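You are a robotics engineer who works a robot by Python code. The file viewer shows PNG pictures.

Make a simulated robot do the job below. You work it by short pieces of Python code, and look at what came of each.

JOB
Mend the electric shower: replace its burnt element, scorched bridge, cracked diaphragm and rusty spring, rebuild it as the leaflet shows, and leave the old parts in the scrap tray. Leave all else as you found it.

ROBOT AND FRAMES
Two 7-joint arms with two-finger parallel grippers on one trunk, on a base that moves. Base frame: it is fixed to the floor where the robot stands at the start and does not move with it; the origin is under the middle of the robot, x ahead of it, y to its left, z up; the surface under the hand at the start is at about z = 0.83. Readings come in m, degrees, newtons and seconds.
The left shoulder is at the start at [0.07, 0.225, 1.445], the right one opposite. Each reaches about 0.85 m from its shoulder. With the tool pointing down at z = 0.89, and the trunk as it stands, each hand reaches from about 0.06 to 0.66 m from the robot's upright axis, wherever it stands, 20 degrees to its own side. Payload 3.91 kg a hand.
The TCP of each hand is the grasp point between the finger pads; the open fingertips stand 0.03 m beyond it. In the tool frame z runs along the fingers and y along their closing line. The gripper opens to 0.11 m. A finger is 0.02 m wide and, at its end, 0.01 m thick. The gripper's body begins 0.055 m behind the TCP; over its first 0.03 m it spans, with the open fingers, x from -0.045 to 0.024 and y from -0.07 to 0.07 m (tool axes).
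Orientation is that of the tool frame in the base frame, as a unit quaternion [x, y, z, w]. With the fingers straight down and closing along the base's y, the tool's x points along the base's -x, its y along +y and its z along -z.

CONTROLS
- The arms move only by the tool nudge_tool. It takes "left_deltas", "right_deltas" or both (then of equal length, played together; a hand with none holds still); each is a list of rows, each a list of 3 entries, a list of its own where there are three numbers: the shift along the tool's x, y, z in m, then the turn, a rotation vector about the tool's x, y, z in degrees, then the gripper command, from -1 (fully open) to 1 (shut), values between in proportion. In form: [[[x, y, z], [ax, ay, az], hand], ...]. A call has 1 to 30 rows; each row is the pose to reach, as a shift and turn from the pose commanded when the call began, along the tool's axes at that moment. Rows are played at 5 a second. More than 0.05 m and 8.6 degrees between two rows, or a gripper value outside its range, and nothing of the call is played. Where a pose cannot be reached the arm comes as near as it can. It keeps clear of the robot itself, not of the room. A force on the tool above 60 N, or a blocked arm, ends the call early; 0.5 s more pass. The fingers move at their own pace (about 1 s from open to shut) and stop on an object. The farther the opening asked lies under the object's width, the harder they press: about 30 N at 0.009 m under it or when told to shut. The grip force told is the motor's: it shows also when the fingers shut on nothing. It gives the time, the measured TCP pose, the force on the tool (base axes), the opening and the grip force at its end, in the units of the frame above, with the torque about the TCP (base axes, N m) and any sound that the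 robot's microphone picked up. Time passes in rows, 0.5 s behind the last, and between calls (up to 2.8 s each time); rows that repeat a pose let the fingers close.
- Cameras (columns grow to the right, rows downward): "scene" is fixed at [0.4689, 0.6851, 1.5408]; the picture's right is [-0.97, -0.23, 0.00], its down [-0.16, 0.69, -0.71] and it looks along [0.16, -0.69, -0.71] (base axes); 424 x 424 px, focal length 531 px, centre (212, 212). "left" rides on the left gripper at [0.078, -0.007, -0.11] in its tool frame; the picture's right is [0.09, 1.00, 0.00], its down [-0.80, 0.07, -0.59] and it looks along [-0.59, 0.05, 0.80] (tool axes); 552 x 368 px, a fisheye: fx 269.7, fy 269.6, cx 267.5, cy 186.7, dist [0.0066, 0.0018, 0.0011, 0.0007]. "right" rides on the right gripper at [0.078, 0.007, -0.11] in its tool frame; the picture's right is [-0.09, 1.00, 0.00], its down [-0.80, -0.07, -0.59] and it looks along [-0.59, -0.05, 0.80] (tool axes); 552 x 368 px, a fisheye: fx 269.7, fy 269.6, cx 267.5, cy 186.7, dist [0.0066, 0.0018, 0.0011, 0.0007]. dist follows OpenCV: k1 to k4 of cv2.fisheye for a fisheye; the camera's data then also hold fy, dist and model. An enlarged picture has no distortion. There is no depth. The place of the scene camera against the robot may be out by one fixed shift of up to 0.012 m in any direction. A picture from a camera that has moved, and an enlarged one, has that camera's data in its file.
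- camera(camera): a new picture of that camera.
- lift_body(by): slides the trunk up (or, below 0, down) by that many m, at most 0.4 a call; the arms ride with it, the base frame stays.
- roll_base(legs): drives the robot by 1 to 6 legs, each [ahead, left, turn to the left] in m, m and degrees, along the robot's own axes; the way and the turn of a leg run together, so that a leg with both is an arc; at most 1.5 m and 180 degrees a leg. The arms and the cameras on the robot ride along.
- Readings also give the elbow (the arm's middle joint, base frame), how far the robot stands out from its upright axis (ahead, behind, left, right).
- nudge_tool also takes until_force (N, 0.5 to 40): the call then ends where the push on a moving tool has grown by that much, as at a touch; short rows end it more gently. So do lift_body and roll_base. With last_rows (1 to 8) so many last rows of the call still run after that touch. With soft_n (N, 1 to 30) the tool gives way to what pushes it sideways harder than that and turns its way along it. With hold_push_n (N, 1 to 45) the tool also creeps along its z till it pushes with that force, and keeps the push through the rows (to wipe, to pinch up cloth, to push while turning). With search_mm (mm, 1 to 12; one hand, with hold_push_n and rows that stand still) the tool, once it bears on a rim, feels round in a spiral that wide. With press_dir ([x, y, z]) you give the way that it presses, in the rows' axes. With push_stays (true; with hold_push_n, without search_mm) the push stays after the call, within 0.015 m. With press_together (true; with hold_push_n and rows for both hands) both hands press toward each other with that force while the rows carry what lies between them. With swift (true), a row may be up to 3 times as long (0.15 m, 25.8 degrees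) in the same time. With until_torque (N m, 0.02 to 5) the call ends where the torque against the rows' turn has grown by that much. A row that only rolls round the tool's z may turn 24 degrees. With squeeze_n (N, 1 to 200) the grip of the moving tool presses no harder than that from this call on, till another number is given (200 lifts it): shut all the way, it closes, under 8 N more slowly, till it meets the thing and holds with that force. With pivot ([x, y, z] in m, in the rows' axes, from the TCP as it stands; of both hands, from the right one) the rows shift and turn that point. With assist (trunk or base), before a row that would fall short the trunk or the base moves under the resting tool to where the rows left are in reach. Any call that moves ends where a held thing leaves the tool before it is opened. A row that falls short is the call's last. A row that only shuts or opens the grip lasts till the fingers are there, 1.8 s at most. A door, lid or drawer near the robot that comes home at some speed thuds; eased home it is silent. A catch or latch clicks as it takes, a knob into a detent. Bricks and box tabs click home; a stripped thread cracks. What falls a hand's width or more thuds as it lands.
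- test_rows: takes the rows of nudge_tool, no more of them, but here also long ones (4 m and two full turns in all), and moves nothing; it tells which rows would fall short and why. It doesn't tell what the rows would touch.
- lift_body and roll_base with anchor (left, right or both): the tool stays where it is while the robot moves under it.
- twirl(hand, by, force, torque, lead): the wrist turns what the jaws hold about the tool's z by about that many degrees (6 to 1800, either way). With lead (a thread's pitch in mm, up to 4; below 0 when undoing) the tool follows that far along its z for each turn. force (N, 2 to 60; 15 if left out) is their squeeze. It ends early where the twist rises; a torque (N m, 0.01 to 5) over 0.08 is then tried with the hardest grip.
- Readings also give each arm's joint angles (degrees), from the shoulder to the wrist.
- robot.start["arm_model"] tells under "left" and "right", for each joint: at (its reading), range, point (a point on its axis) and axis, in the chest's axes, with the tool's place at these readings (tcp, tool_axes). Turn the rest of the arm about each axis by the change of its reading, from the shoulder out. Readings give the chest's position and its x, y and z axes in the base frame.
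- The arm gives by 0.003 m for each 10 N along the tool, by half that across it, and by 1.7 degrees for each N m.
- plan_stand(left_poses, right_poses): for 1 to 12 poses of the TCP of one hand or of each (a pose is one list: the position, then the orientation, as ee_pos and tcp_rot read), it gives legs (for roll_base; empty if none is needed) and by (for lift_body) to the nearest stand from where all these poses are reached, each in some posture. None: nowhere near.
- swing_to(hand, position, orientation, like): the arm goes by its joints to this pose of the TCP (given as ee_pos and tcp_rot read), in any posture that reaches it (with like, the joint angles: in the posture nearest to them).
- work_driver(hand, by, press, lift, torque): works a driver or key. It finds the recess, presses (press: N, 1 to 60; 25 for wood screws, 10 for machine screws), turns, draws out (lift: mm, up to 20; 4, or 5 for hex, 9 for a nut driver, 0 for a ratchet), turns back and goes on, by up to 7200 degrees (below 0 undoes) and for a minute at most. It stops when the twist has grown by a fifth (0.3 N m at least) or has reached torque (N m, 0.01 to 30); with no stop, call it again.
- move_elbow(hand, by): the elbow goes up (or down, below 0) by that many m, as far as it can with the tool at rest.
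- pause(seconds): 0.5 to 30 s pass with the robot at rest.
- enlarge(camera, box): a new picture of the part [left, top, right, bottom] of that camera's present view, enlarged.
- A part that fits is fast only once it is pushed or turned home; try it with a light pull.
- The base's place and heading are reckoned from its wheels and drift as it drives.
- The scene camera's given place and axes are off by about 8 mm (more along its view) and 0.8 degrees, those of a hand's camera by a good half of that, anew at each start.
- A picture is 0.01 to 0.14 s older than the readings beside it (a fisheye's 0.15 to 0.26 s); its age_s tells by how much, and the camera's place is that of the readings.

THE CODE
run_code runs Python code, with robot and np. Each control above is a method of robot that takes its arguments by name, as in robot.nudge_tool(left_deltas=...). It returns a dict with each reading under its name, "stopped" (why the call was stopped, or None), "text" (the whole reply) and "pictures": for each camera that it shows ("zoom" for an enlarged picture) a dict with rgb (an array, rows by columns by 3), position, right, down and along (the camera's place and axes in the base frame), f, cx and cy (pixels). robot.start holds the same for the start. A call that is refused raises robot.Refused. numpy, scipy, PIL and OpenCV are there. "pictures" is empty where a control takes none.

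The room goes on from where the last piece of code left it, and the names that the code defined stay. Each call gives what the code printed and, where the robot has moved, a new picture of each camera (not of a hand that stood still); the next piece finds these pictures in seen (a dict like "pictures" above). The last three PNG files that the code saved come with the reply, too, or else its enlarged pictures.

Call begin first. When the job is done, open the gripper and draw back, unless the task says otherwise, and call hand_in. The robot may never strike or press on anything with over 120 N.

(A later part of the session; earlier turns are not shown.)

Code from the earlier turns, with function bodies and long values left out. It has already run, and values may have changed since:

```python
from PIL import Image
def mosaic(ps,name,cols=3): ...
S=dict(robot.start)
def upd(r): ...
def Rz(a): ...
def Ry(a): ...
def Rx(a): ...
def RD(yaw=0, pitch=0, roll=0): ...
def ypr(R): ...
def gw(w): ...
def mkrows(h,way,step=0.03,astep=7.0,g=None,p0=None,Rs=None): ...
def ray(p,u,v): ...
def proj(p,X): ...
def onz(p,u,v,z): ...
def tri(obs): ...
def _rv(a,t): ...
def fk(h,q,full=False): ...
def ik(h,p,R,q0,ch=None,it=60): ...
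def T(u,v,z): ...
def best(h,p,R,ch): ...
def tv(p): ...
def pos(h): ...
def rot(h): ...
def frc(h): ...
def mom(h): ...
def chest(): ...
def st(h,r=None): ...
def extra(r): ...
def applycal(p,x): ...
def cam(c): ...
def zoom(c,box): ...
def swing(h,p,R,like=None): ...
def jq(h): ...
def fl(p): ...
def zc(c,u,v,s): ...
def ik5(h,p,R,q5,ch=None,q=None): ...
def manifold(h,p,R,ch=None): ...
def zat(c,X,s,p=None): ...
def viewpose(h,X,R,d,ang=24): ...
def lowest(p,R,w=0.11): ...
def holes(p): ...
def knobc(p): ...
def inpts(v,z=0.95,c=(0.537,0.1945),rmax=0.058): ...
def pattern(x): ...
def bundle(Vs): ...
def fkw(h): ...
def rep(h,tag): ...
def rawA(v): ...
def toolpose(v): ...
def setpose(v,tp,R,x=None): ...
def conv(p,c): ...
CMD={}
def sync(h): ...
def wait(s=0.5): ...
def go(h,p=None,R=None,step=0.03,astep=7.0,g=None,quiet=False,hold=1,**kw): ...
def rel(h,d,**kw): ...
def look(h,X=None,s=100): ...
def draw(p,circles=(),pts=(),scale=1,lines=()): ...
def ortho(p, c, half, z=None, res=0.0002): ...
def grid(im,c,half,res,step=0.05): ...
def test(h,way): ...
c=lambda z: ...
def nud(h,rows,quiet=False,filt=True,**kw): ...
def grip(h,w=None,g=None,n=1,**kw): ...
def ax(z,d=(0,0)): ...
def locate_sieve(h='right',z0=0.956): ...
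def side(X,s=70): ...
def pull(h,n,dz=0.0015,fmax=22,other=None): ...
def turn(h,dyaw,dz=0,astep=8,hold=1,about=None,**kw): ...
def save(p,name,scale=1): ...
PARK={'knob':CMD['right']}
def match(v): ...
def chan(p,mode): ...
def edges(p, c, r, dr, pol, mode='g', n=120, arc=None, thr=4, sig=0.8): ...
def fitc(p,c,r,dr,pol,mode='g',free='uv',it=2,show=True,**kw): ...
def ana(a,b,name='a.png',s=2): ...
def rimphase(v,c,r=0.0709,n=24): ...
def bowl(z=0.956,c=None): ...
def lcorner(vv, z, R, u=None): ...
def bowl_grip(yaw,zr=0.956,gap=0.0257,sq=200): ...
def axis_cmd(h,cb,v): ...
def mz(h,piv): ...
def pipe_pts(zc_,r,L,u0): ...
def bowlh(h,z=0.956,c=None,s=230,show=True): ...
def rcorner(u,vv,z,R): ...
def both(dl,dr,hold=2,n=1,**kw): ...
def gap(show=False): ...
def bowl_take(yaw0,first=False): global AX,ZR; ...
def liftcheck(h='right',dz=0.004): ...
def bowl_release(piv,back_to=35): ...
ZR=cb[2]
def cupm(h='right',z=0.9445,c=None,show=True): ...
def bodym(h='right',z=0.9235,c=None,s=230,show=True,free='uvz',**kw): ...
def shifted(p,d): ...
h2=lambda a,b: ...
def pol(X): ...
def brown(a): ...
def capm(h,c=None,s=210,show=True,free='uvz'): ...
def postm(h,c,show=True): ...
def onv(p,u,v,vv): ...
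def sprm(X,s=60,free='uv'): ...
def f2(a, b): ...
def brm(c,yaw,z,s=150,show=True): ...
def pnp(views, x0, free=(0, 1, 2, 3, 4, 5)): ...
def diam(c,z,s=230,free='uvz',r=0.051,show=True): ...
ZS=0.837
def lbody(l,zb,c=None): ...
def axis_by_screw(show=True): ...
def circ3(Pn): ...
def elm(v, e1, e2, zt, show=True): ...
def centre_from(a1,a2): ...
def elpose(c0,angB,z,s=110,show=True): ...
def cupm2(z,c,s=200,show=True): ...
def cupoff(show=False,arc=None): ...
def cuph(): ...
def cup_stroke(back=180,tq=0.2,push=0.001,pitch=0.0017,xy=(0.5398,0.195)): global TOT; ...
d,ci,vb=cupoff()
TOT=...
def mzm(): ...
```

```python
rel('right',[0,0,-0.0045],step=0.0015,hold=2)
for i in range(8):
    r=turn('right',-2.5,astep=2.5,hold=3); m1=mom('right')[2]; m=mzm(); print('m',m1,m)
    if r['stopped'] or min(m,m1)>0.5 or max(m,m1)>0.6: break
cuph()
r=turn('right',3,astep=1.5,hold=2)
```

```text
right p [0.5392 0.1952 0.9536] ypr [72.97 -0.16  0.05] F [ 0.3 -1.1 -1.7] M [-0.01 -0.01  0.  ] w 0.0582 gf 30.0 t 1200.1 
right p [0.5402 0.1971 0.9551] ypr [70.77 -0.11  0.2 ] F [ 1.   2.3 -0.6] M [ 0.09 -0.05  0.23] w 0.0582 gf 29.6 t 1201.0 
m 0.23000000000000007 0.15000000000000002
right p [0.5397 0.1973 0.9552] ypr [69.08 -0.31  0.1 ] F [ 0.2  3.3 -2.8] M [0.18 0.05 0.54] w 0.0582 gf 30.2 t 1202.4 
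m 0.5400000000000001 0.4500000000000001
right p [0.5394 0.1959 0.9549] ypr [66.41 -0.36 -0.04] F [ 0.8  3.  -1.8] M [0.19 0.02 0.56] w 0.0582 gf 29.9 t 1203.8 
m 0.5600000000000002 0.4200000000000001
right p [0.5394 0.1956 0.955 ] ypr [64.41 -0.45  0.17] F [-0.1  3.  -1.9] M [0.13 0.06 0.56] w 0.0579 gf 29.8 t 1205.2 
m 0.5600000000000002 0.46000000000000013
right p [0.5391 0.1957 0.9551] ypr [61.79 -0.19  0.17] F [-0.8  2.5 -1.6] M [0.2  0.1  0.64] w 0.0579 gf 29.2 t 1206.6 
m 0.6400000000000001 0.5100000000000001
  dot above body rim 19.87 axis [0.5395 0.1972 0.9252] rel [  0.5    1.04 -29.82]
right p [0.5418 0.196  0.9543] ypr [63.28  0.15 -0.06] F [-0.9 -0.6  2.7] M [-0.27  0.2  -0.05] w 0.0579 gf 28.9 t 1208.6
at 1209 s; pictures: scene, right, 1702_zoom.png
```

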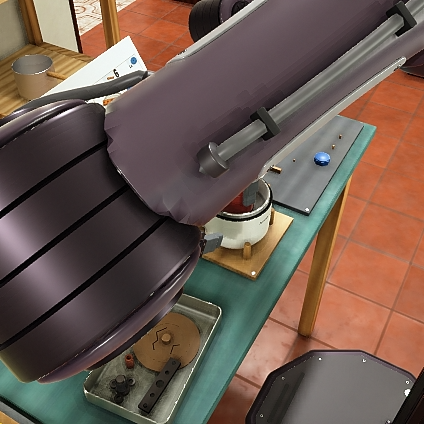

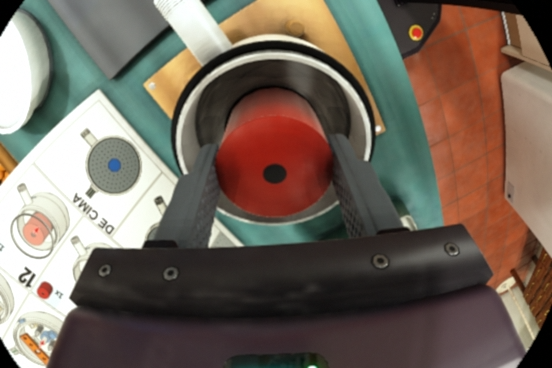

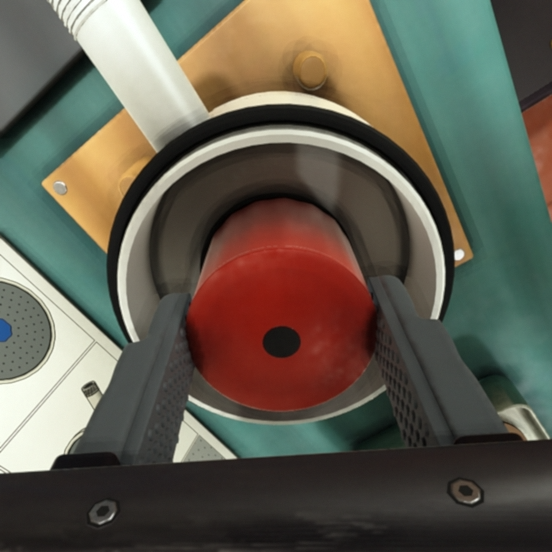

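```python
grip('right',w=0.072,n=2)
rel('right',[0,0,0.05],step=0.01,hold=1)
go('right',ax(1.0),RD(90,0),hold=3)
ci,vb=bodym('right',s=230); AX=ci[:2].copy()
cuph()
l=zat('left',ax(0.91),150); mosaic([vb,fl(l)],'m.png',2); save(np.array(Image.open('m.png')),'m.png',1.6)
print(PARK, ZR)
```

```text
right p [0.5406 0.1955 0.9541] ypr [63.39 -0.3   0.12] F [-0.2  0.2 -0.2] M [ 0.01  0.04 -0.03] w 0.072 gf 0.0 t 1209.6 
right p [0.5402 0.1943 1.0035] ypr [63.28 -0.41  0.07] F [ 0.3 -0.  -0.2] M [-0.01 -0.   -0.02] w 0.072 gf 0.1 t 1211.0 
right p [0.5411 0.1931 1.0014] ypr [90.47 -0.05  0.25] F [ 0.1  0.2 -0.5] M [ 0.    0.   -0.01] w 0.072 gf 0.1 t 1212.5 
  circle [0.5404 0.1957 0.9249 0.0535] rel [ -0.77   1.88 -76.31] n 116 / 117 rms 0.07
  dot above body rim 19.90 axis [0.5404 0.1957 0.9248] rel [ -0.76   1.9  -76.37]
{'knob': (array([ 0.4766, -0.064 ,  0.8603]), array([[-0.0047, -1.    ,  0.0017],
       [-1.    ,  0.0048,  0.0011],
       [-0.0011, -0.0017, -1.    ]])), 'sieve': (array([ 0.7455, -0.0206,  0.8575]), array([[ 0.0039, -1.    , -0.0031],
       [-1.    , -0.0039,  0.0011],
       [-0.0011,  0.0031, -1.    ]])), 'bowl': (array([ 0.7451, -0.0182,  0.8904]), array([[ 0.0011, -1.    ,  0.0004],
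       [-1.    , -0.0011,  0.0004],
       [-0.0004, -0.0004, -1.    ]])), 'bowl_c': array([ 0.7449, -0.0185,  0.8616]), 'cup': (array([0.6121, 0.0423, 0.8919]), array([[ 0.0031, -1.    , -0.0004],
       [-1.    , -0.0031, -0.0021],
       [ 0.0021,  0.0004, -1.    ]])), 'cup_c': array([0.6122, 0.0432, 0.8797]), 'body': (array([ 0.7358, -0.1597,  0.8931]), array([[ 1.    ,  0.0021, -0.0007],
       [ 0.0021, -1.    , -0.0032],
       [-0.0007,  0.0032, -1.    ]])), 'body_c': array([ 0.737 , -0.1601,  0.8949])} 0.9604594229387201
at 1213 s; pictures: scene, right, m.png
```

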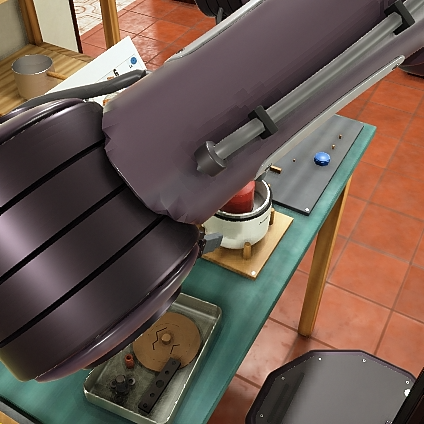

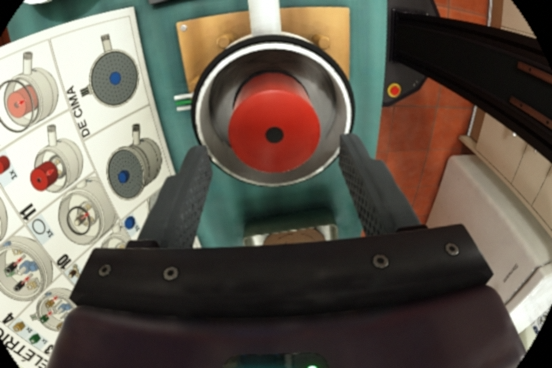

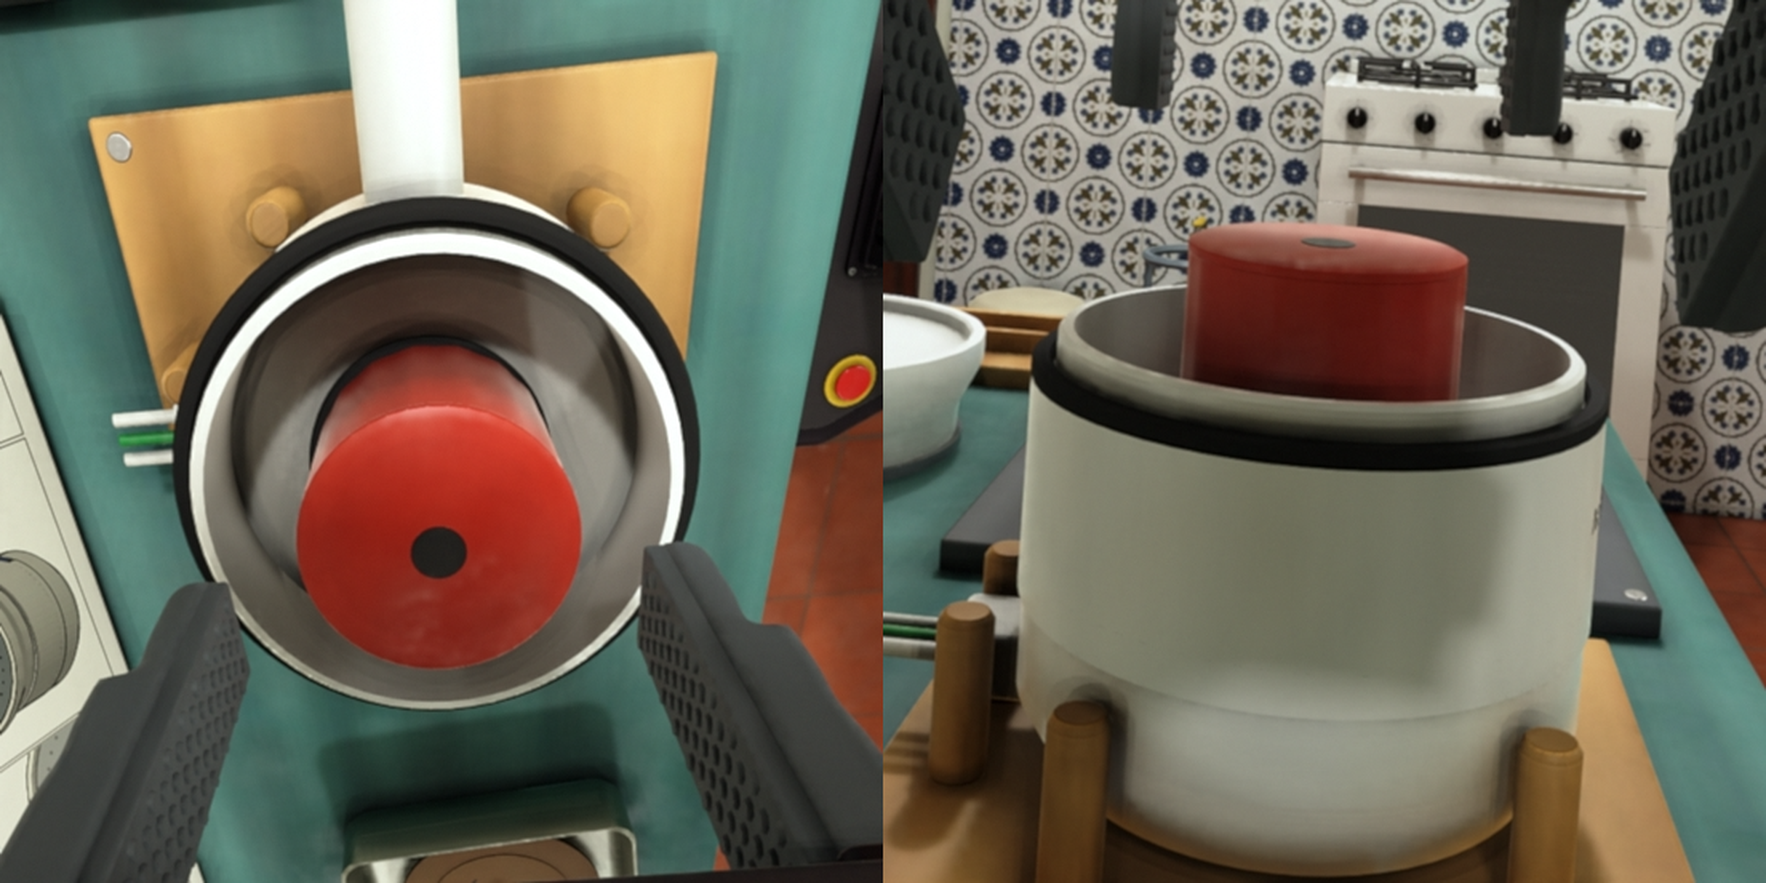

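```python
go('right',[0.62,0.03,1.03],RD(90,0),g=gw(0.03))
go('right',[0.745,-0.0185,1.02],RD(90,0))
go('right',[0.745,-0.0185,0.935],RD(90,0),hold=3)
cb,v=bowlh('right',0.862,(0.745,-0.0185),s=260); print(rimphase(v,cb[:3]))
d=cb[:3]-v['P']
rel('right',[d[0],d[1],d[2]+0.045],step=0.008,hold=3)
cb,v=bowlh('right',0.862,cb,s=300)
save(draw(v,[(cb[:3],cb[3]),(cb[:3]+[0,0,0.017],0.0035)],[],2),'b.png')
```

```text
right p [0.6214 0.0306 1.0317] ypr [90.31 -0.18 -0.14] F [-0.6 -0.8 -0.3] M [-0.02  0.03  0.02] w 0.0297 gf 0.1 t 1214.5 
right p [ 0.7447 -0.0184  1.0201] ypr [90.31 -0.18 -0.14] F [ 0.1  0.  -0.3] M [-0.01  0.01  0.  ] w 0.0297 gf 0.2 t 1216.2 
right p [ 0.7458 -0.0191  0.9362] ypr [89.9   0.14  0.39] F [ 0.8  0.6 -0.9] M [-0.02 -0.01  0.01] w 0.0297 gf 0.1 t 1217.5 
  circle [ 0.7453 -0.0189  0.862   0.0709] rel [ -0.36   0.15 -73.86] n 100 / 101 rms 0.13
(24, np.float64(2.32), np.float64(0.087))
right p [ 0.746  -0.0191  0.905 ] ypr [89.9   0.14  0.39] F [-0.6 -0.3 -1. ] M [ 0.05 -0.02  0.01] w 0.0297 gf 0.0 t 1219.0 
  circle [ 0.7452 -0.0187  0.8609  0.0709] rel [ -0.38   0.16 -44.27] n 100 / 102 rms 0.16
at 1219 s; pictures: scene, right, b.png
```

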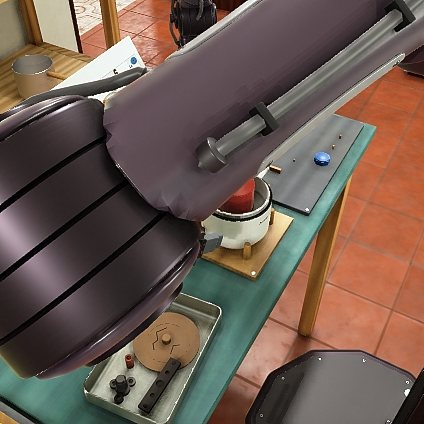

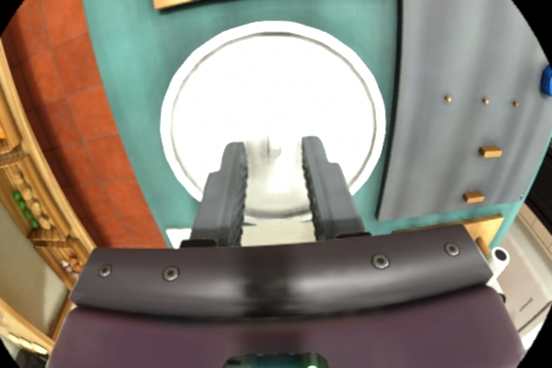

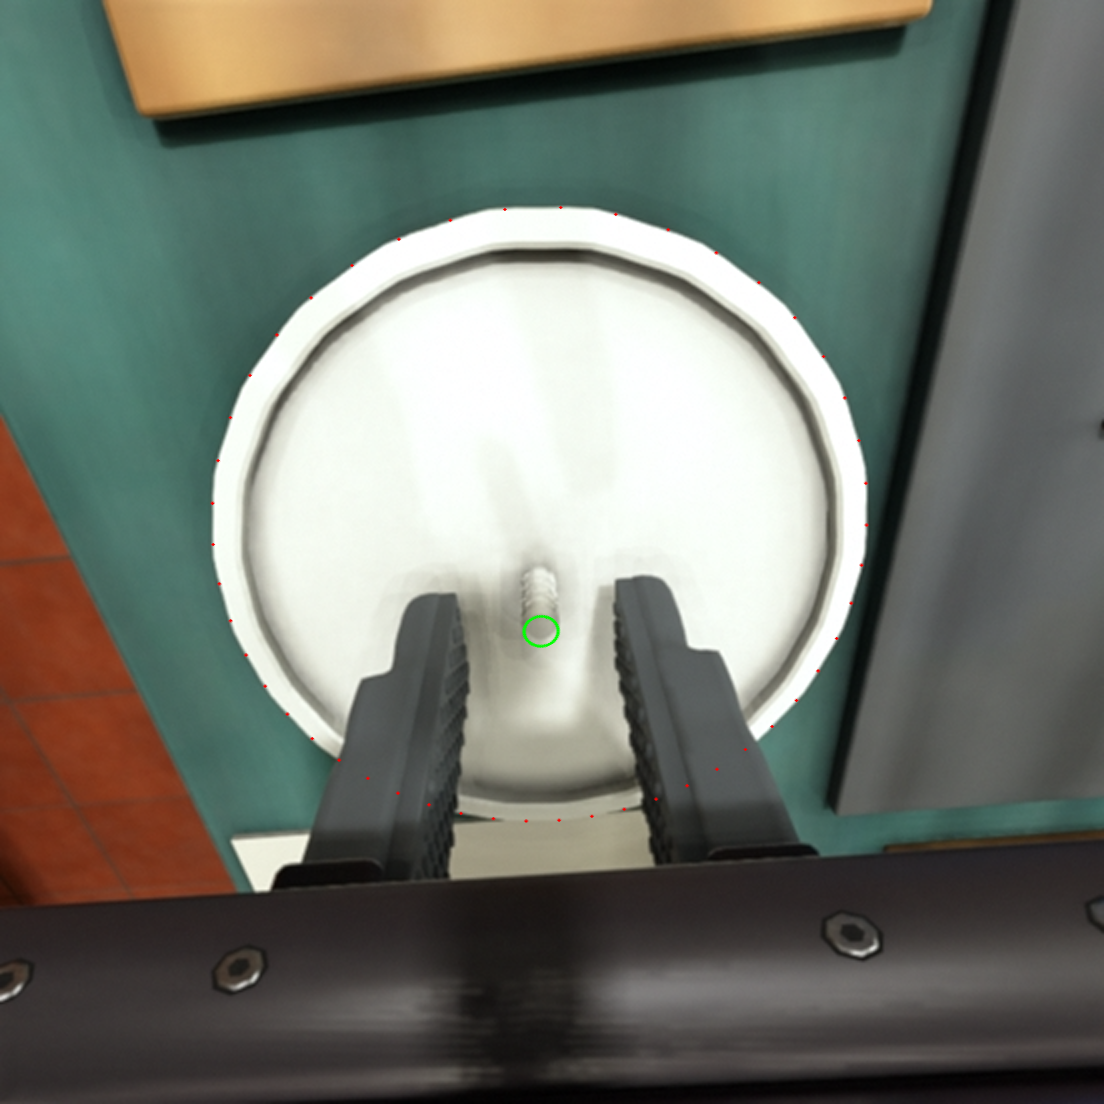

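```python
d=cb[:3]-v['P']
rel('right',[d[0],d[1],d[2]+0.028],step=0.005,hold=3,until_force=4)
cb,v=bowlh('right',0.862,cb,s=320)
d=cb[:3]-v['P']
if np.linalg.norm(d[:2])>0.0006: rel('right',[d[0]*0.8,d[1]*0.8,0],hold=2)
grip('right',g=1,n=2,squeeze_n=200); wait(0.6); st('right')
rel('right',[0,0,0.025],step=0.004,hold=3)
p=cam('right'); cb,v=bowlh('right',p['P'][2]-0.028,p['P'],s=320)
WT=v['R'].T@(cb[:3]-v['P']); print(WT*1000)
save(draw(v,[(cb[:3],cb[3])],[],2),'b.png'); save(zat('left',[0.745,-0.0185,0.86],80)['rgb'][::-1,::-1],'l.png',1)
```

```text
right p [ 0.7454 -0.0196  0.8895] ypr [89.9   0.14  0.39] F [ 0.5  0.4 -0.5] M [-0.04  0.03  0.02] w 0.0297 gf 0.1 t 1221.4 
  circle [ 0.7449 -0.0189  0.8618  0.0709] rel [ -0.44   0.48 -26.63] n 91 / 94 rms 0.15
right p [ 0.7461 -0.0176  0.8894] ypr [89.9   0.14  0.39] F [-0.2  0.1 -0.1] M [-0.01 -0.   -0.02] w 0.0297 gf 0.1 t 1222.1 
right p [ 0.7459 -0.0178  0.8896] ypr [89.83  0.21  0.3 ] F [-0.3  0.2 -0.3] M [-0.06 -0.08 -0.01] w 0.0066 gf 29.8 t 1223.2 
right p [ 0.7459 -0.0178  0.8896] ypr [89.83  0.21  0.3 ] F [ 0.1 -0.1 -0.5] M [ 0.01 -0.07  0.  ] w 0.0066 gf 29.9 t 1223.8 
right p [ 0.7451 -0.0168  0.9137] ypr [89.9   0.21  0.3 ] F [ 0.3  0.6 -0.5] M [0.   0.03 0.  ] w 0.0066 gf 30.1 t 1225.9 
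  circle [ 0.7455 -0.0182  0.8869  0.0709] rel [ -0.01  -0.62 -27.19] n 99 / 100 rms 0.18
[ 0.5168 -0.1655 27.1874]
at 1226 s; pictures: scene, right, b.png, l.png
```

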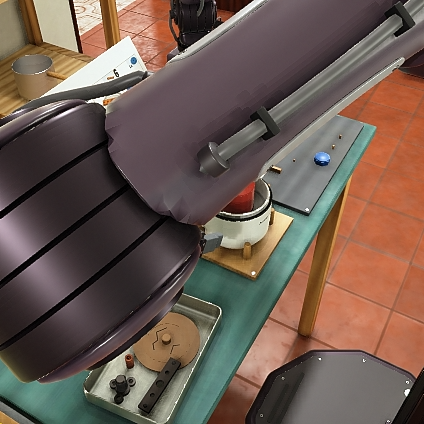

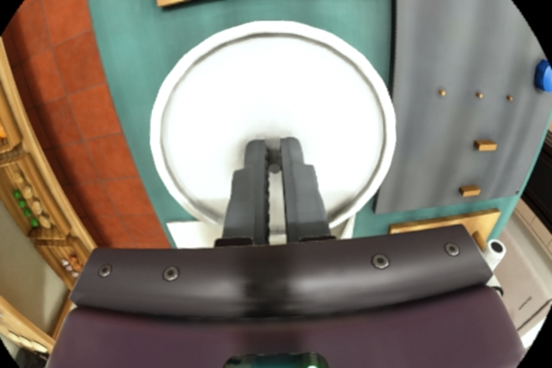

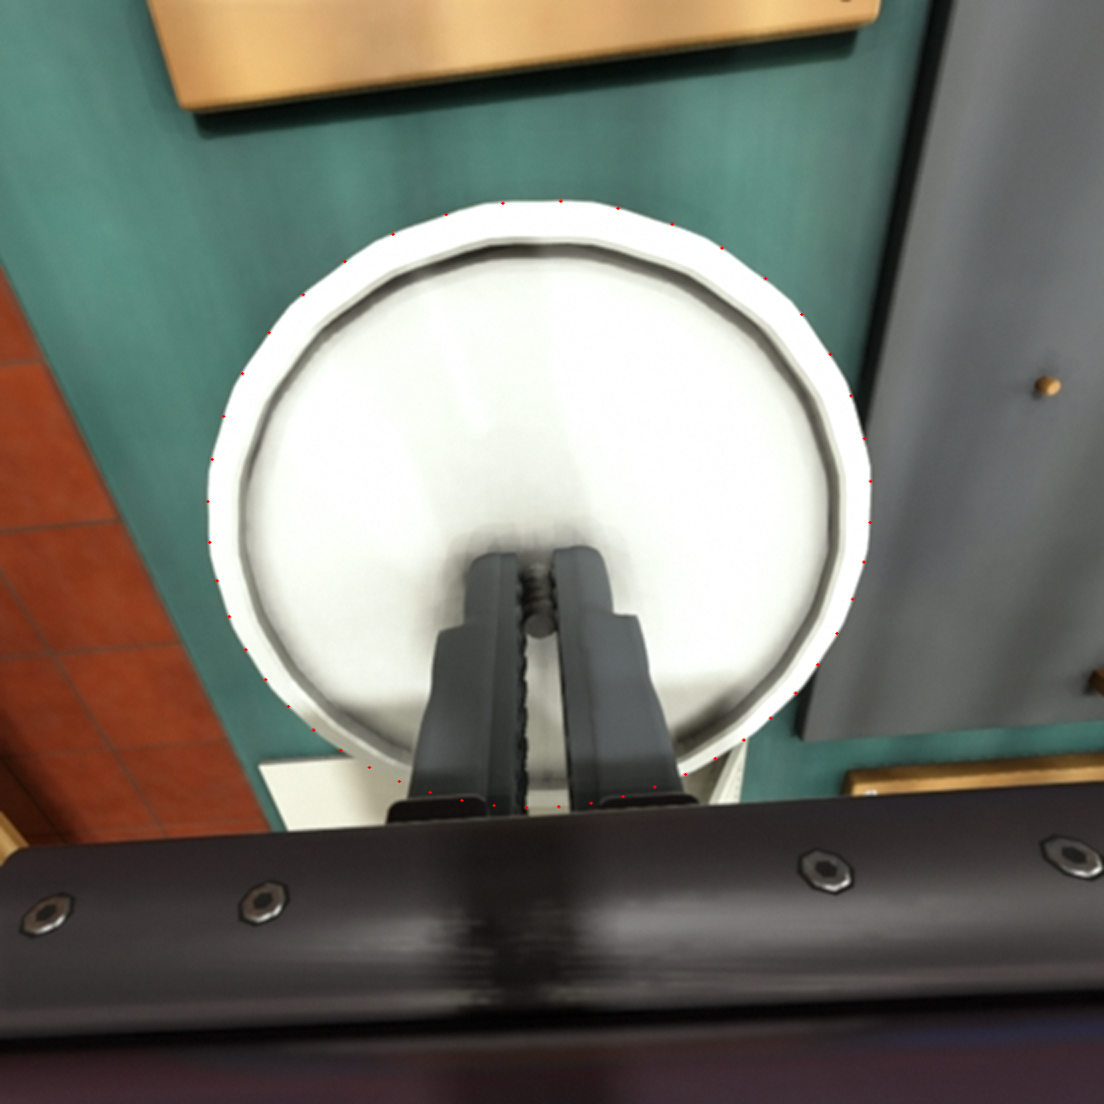

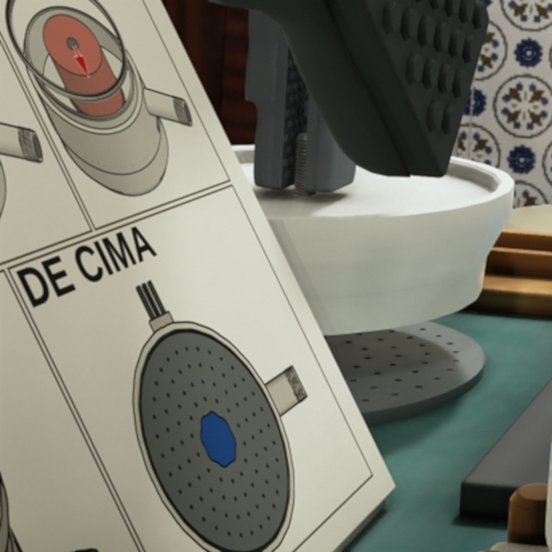

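```python
go('right',[0.735,-0.025,1.04],RD(90,0),step=0.018)
go('right',[0.55,-0.02,1.04],RD(90,0),step=0.02)
go('right',ax(1.04),RD(90,0),step=0.02,hold=3)
p=cam('right'); cb,v=bowlh('right',p['P'][2]-0.027,p['P'],s=320); WT=v['R'].T@(cb[:3]-v['P']); print(WT*1000)
go('right',ax(1.005,(0,0.0005)),RD(90,0),step=0.008,hold=3,until_force=3)
l=zat('left',ax(0.935),160); save(fl(l),'l.png',2)
a=cam('right'); save(a,'a.png',2)
```

```text
right p [ 0.7352 -0.0251  1.0409] ypr [89.9  0.   0. ] F [ 0.9  0.4 -1.1] M [ 0.02 -0.   -0.02] w 0.0066 gf 29.8 t 1228.0 
right p [ 0.5497 -0.0197  1.0398] ypr [89.9  0.   0. ] F [-0.5 -0.1 -1.7] M [-0.01 -0.    0.01] w 0.0066 gf 30.3 t 1230.7 
right p [0.538  0.1958 1.0371] ypr [89.9  -0.18 -0.14] F [ 0.4 -0.1 -0.7] M [-0.02  0.01  0.02] w 0.0066 gf 30.1 t 1233.5 
  circle [0.5391 0.1957 1.0116 0.0709] rel [  0.39  -0.33 -27.1 ] n 99 / 102 rms 0.19
[ 0.3896 -0.3467 27.0959]
right p [0.5403 0.1942 1.0052] ypr [90.31  0.    0.  ] F [ 0.4 -0.2  0.1] M [0.02 0.03 0.02] w 0.0066 gf 29.9 t 1235.6
at 1236 s; pictures: scene, right, l.png, a.png
```

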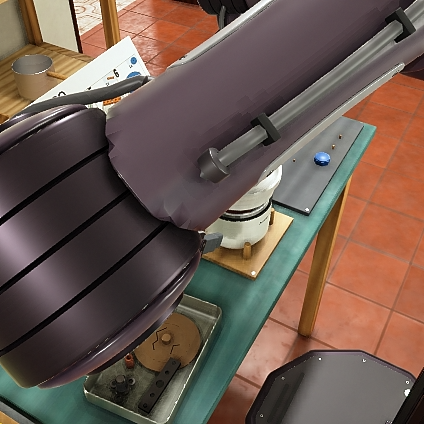

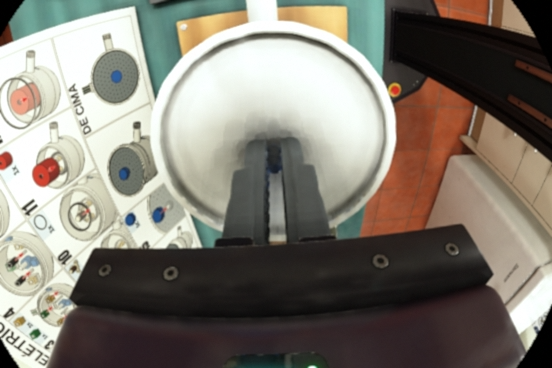

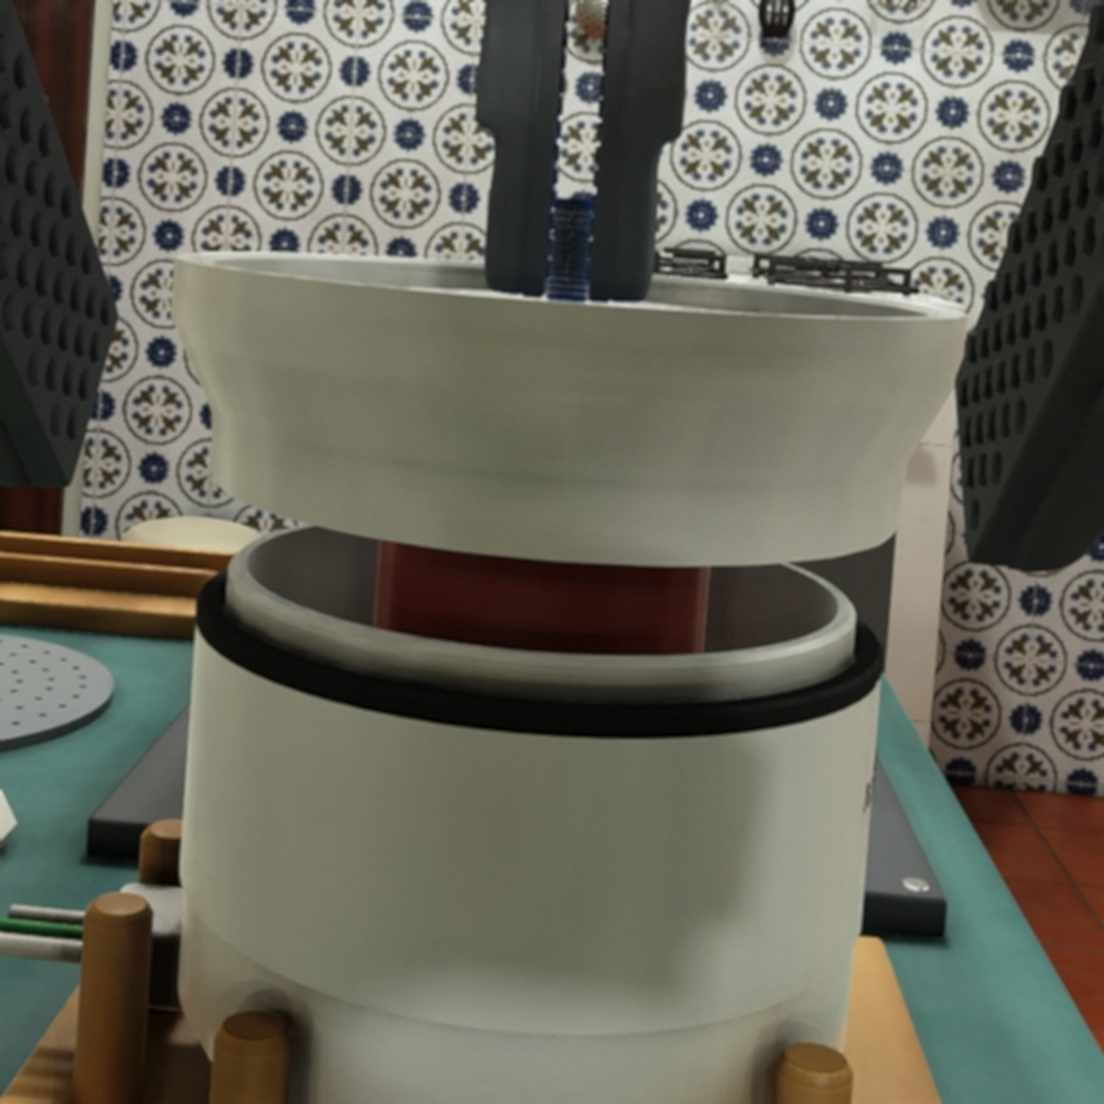

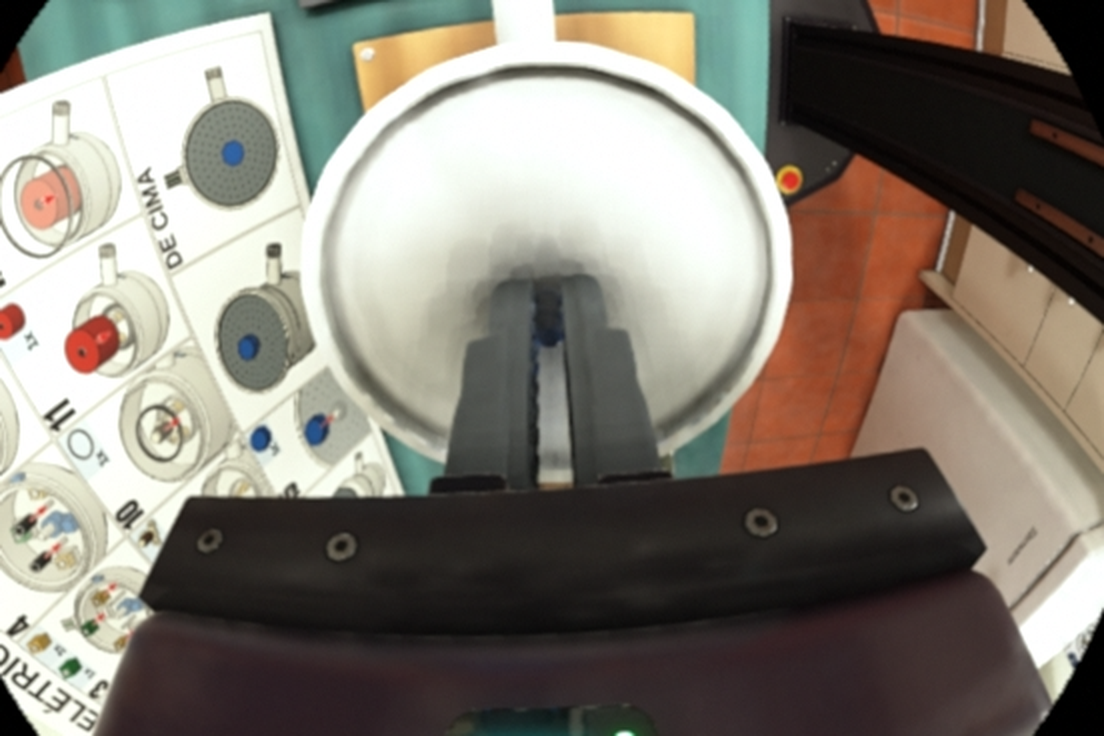

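```python
sA=fitc(vb,onz(vb,74.2,91.7,ZS),0.003,0.0012,-1,'white',free='uvr'); OFFA=ci[:3]-sA[:3]; print(OFFA)
def bowloff():
    an,z=axis_by_screw(False); p=cam('right'); cb,v=bowlh('right',p['P'][2]-0.027,p['P'],s=320,show=False)
    d=(an-z['P'])-(cb[:3]-v['P']); print('axis-bowl',np.round(d*1000,2),'bowl',cb[:3],'rel',np.round((cb[:3]-v['P'])*1000,2)); return d
d=bowloff()
rel('right',[d[0],d[1],-0.0135],step=0.004,hold=3,until_force=3)
d=bowloff()
l=zat('left',ax(0.93),140); save(fl(l),'l.png',2)
```

```text
circle [0.6188 0.1212 0.837  0.003 ] rel [  77.63  -72.57 -164.19] n 120 / 120 rms 0.10
[-0.0784  0.0744  0.0879]
axis-bowl [  0.64   1.59 -53.13] bowl [0.54   0.1946 0.978 ] rel [  0.24  -0.38 -27.11]
right p [0.5405 0.1962 0.9918] ypr [90.31  0.    0.  ] F [ 0.1  0.  -0.3] M [-0.01 -0.01  0.01] w 0.0066 gf 30.0 t 1237.2 
axis-bowl [ -0.13   0.31 -39.31] bowl [0.541  0.1959 0.9642] rel [  0.31  -0.44 -27.14]
at 1237 s; pictures: scene, right, l.png
```

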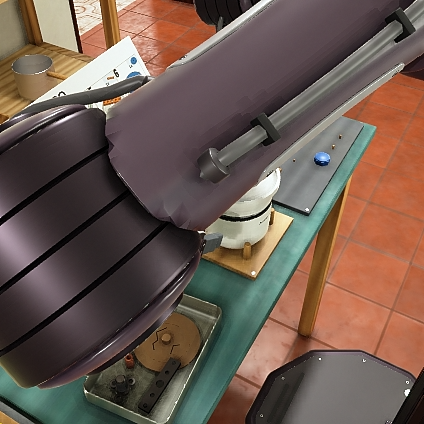

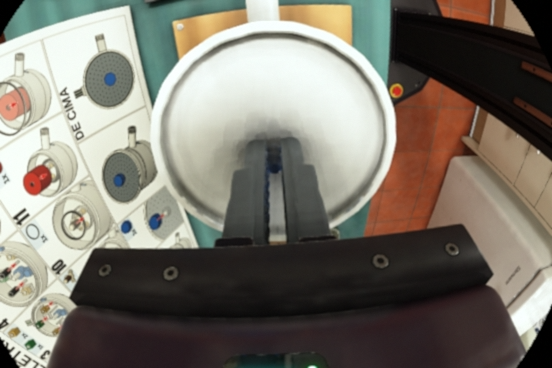

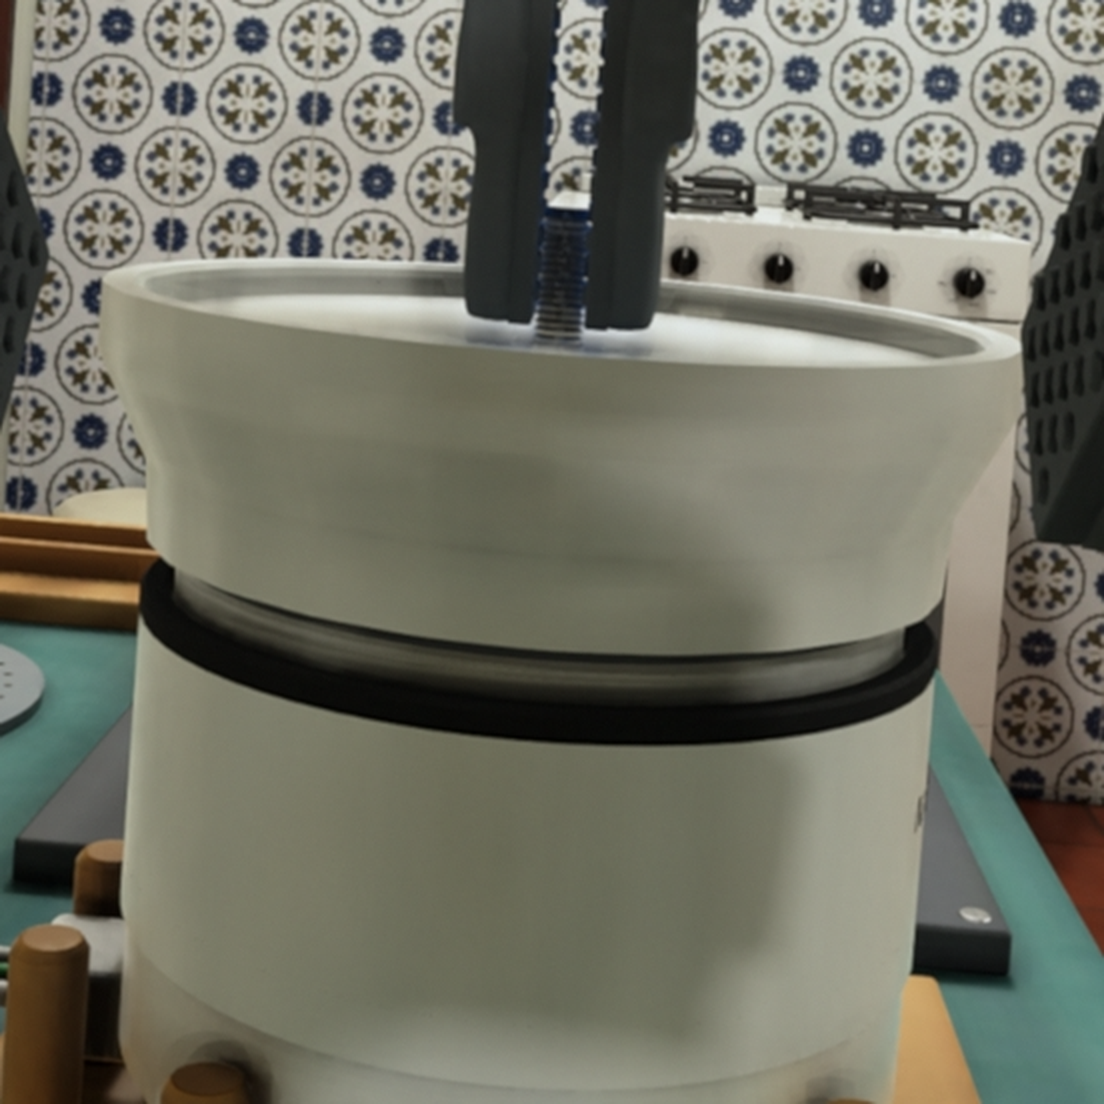

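```python
r=rel('right',[0,0.0002,-0.008],step=0.001,hold=1,until_force=3)
p=cam('right'); cb,v=bowlh('right',p['P'][2]-0.027,p['P'],s=320); print(rimphase(v,cb[:3]),gap()[0])
rel('right',[0,0,-0.0012],hold=2)
for i in range(4):
    r=turn('right',-15,dz=-0.00008,astep=5,hold=2)
    p=cam('right'); cb,v=bowlh('right',p['P'][2]-0.027,p['P'],s=320); print(rimphase(v,cb[:3]),gap()[0])
    if r['stopped']: break
l=zat('left',ax(0.93),140); save(fl(l),'l.png',2)
```

```text
>> stopped in row 5 (right hand): the force on the tool changed by as much as was asked; the commanded pose now lies on the row's line, as far along as the tool got
right p [0.5401 0.1993 0.9875] ypr [90.31 -0.07  0.09] F [-0.4 -0.3 -1.1] M [0.05 0.04 0.01] w 0.0066 gf 30.0 t 1238.7 STOP stopped in row 5 (right hand): the force on the tool changed by as much as was asked; the commanded pose now lies on the row's line, as far along as the tool got
  circle [0.5404 0.1978 0.9604 0.0709] rel [  0.17  -0.46 -27.14] n 99 / 102 rms 0.17
(24, np.float64(3.08), np.float64(0.076)) 7.61
right p [0.5398 0.1992 0.9875] ypr [90.31 -0.09 -0.07] F [ 0.5 -0.1  2.1] M [ 0.02 -0.01  0.04] w 0.0066 gf 29.9 t 1239.4 
right p [0.54   0.1988 0.9875] ypr [75.33 -0.1  -0.06] F [-0.2  1.   3.3] M [0.03 0.06 0.11] w 0.0065 gf 30.0 t 1240.5 
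  circle [0.5412 0.198  0.9607 0.0709] rel [  0.29   0.02 -27.16] n 99 / 104 rms 0.16
(24, np.float64(-0.98), np.float64(0.072)) 7.14
right p [0.5401 0.199  0.9874] ypr [60.05 -0.13 -0.3 ] F [ 0.6 -0.2  2.4] M [-0.01  0.08  0.01] w 0.0065 gf 29.9 t 1241.6 
  circle [0.5406 0.1983 0.9604 0.0709] rel [  0.43  -0.03 -27.16] n 99 / 103 rms 0.18
(24, np.float64(-2.43), np.float64(0.083)) 7.48
right p [0.5401 0.1988 0.9874] ypr [45.07  0.03 -0.11] F [ 0.3 -1.7  2.6] M [ 0.03 -0.01  0.1 ] w 0.0066 gf 30.3 t 1242.7 
  circle [0.5405 0.1982 0.9602 0.0709] rel [  0.42  -0.   -27.21] n 94 / 100 rms 0.15
(24, np.float64(-2.41), np.float64(0.078)) 7.48
right p [0.54   0.1992 0.9873] ypr [30.25  0.03 -0.23] F [-0.3 -1.3  2.4] M [0.02 0.06 0.08] w 0.0065 gf 29.7 t 1243.8 
  circle [0.5407 0.1976 0.9602 0.0709] rel [  0.44  -0.18 -27.17] n 87 / 91 rms 0.17
(24, np.float64(-0.38), np.float64(0.073)) 7.72
at 1244 s; pictures: scene, right, l.png
```

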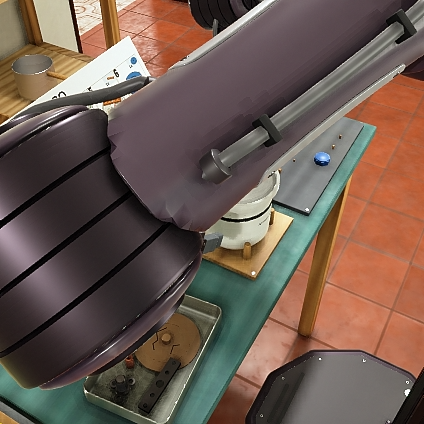

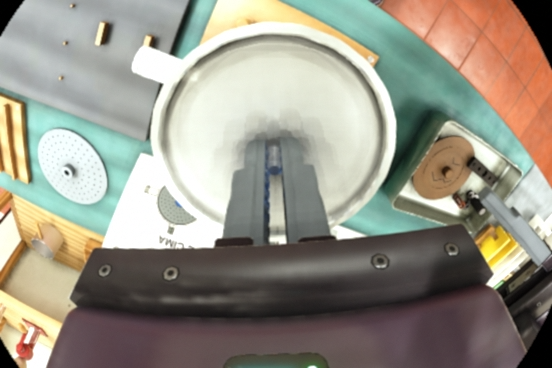

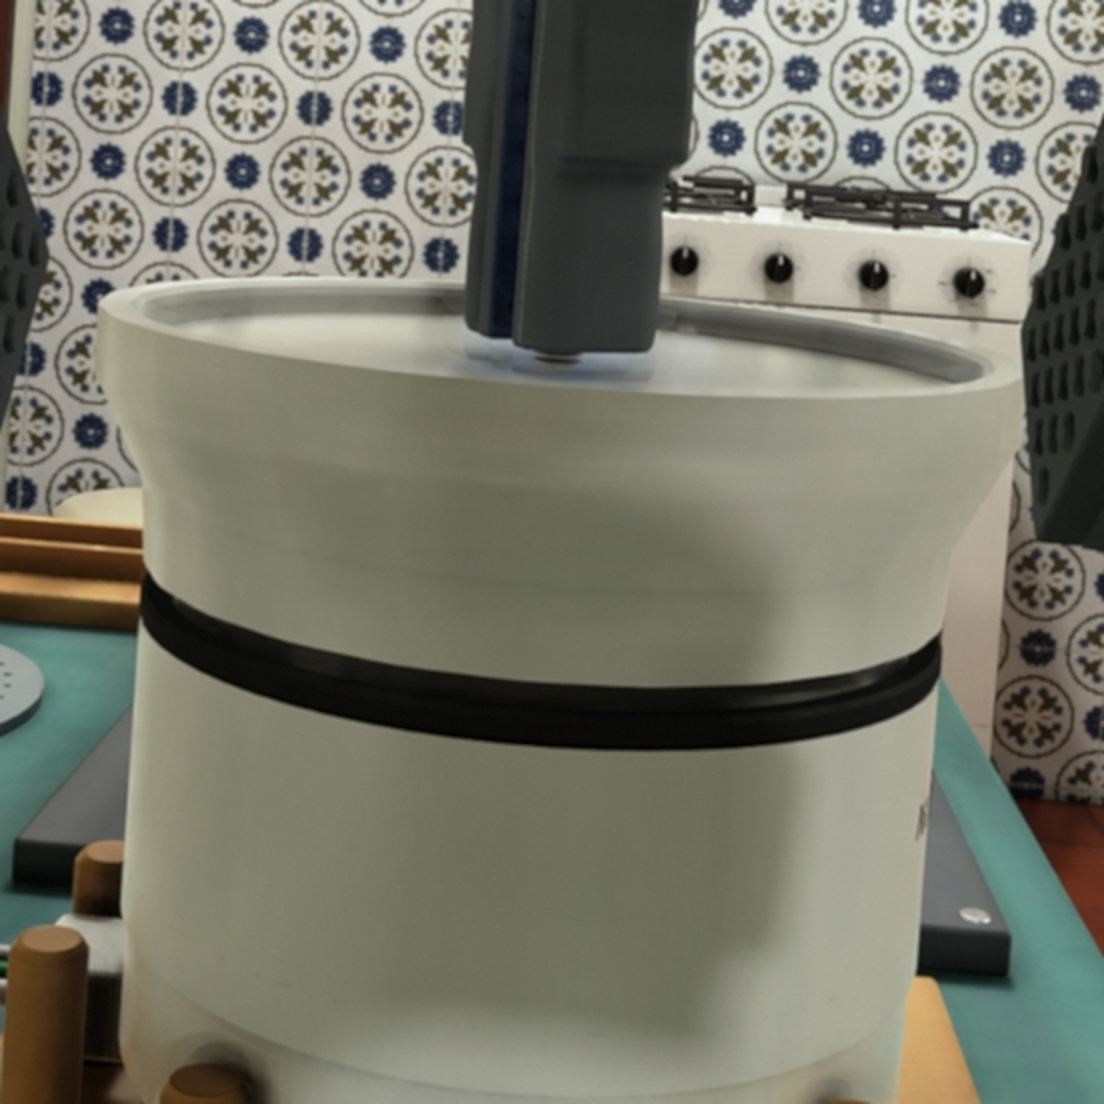

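```python
rel('right',[0,0,0.0012],hold=1)
grip('right',w=0.03,n=2)
rel('right',[0,0,0.03],step=0.01,hold=2)
cb,v=bowlh('right',0.960); AX=cb[:2].copy(); ZR=cb[2]
way=[(ax(1.017),RD(y,0)) for y in (90,150,210,270)]+[(ax(0.985)+RD(y)[:,1]*0.0336,RD(y,0)) for y in (275,245,215,185,155,125,95,65,35)]
test('right',way)
```

```text
right p [0.5417 0.1974 0.9884] ypr [30.48  0.23  0.03] F [-2.4 -0.6 -1.2] M [0.04 0.2  0.04] w 0.0065 gf 29.8 t 1245.0 
right p [0.5417 0.196  0.9885] ypr [29.89 -0.1  -0.13] F [-0.5 -0.5 -0.1] M [-0.02  0.03  0.01] w 0.0303 gf 0.1 t 1246.2 
right p [0.5415 0.1971 1.018 ] ypr [30.02 -0.1  -0.13] F [-0.2  0.   0.4] M [0.03 0.01 0.01] w 0.0303 gf 0.0 t 1247.3 
  circle [0.5408 0.1964 0.9604 0.0709] rel [ -0.95  -0.75 -57.37] n 95 / 96 rms 0.15
right hand would fall short: row 4, 5, 6, 7, 8 (row 4: joint 5, 7 at its end (1 is at the shoulder); short by 0.001 m and 92.0 degrees; another posture of the arm reaches the last pose; with assist the robot looks for a place from which the rows are in reach)
at 1247 s; pictures: scene, right, 1801_zoom.png
```

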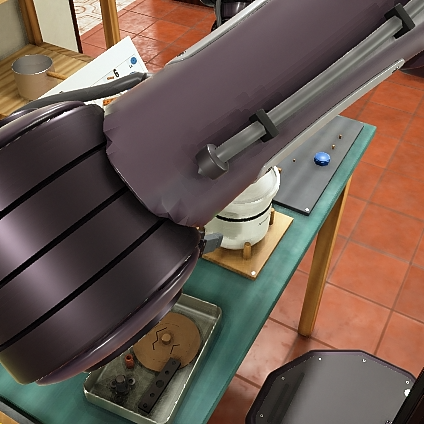

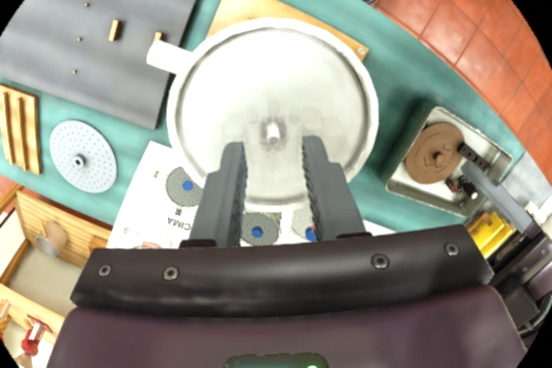

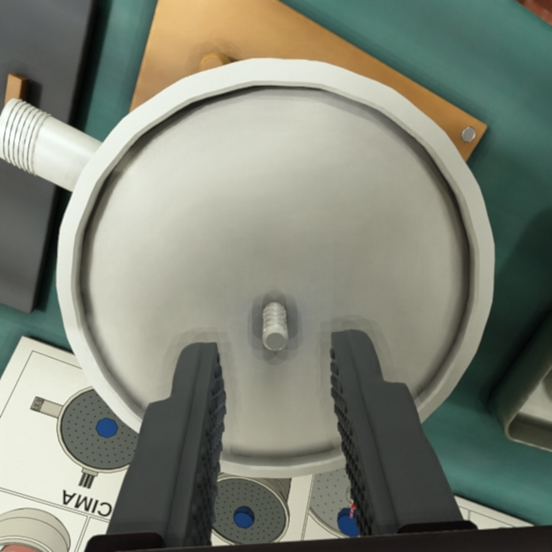

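```python
turn('right',185,astep=15,hold=2)
piv=bowl_take(215,first=True); print(piv, S['right_grip_width'], frc('right'))
save(cam('right'),'a.png',2)
BTOT=0
rel('right',[0,0,-0.0005],hold=1)
r=turn('right',-30,dz=-0.00017,astep=5,about=piv,hold=2); BTOT+=30; print('mz',mz('right',piv))
cb,v=bowlh('right',ZR); print(rimphase(v,cb[:3]),gap()[0])
```

```text
right p [0.5421 0.1966 1.0171] ypr [-145.     -0.38    0.17] F [-0.   0.5  0.1] M [ 0.01  0.01 -0.03] w 0.0303 gf 0.0 t 1250.6 
right p [0.5593 0.1712 0.9862] ypr [-142.68   -0.02    0.11] F [-1.2 -1.8  0.5] M [-0.04  0.14  0.03] w 0.0727 gf 29.8 t 1257.0 
  circle [0.5398 0.1977 0.9603 0.0709] rel [-19.85  27.06 -26.31] n 81 / 88 rms 0.17
  phase -0.23 yaw 217.27
[0.5391 0.1977] 0.0727 [-1.1521 -1.7868  0.5   ]
right p [0.5593 0.1712 0.9862] ypr [-142.68   -0.02    0.11] F [-0.2 -0.8  0.1] M [-0.09  0.11  0.03] w 0.0727 gf 29.9 t 1257.5 
right p [0.5432 0.1645 0.9853] ypr [-172.72    0.01    0.11] F [-0.2 -1.3  0.9] M [ 0.06 -0.09  0.1 ] w 0.0727 gf 30.0 t 1259.2 
mz 0.08638117764860323
  circle [0.5398 0.1976 0.9597 0.0709] rel [ -3.61  33.19 -26.18] n 84 / 90 rms 0.19
(24, np.float64(-0.15), np.float64(0.076)) 7.78
at 1259 s; pictures: scene, right, a.png
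```

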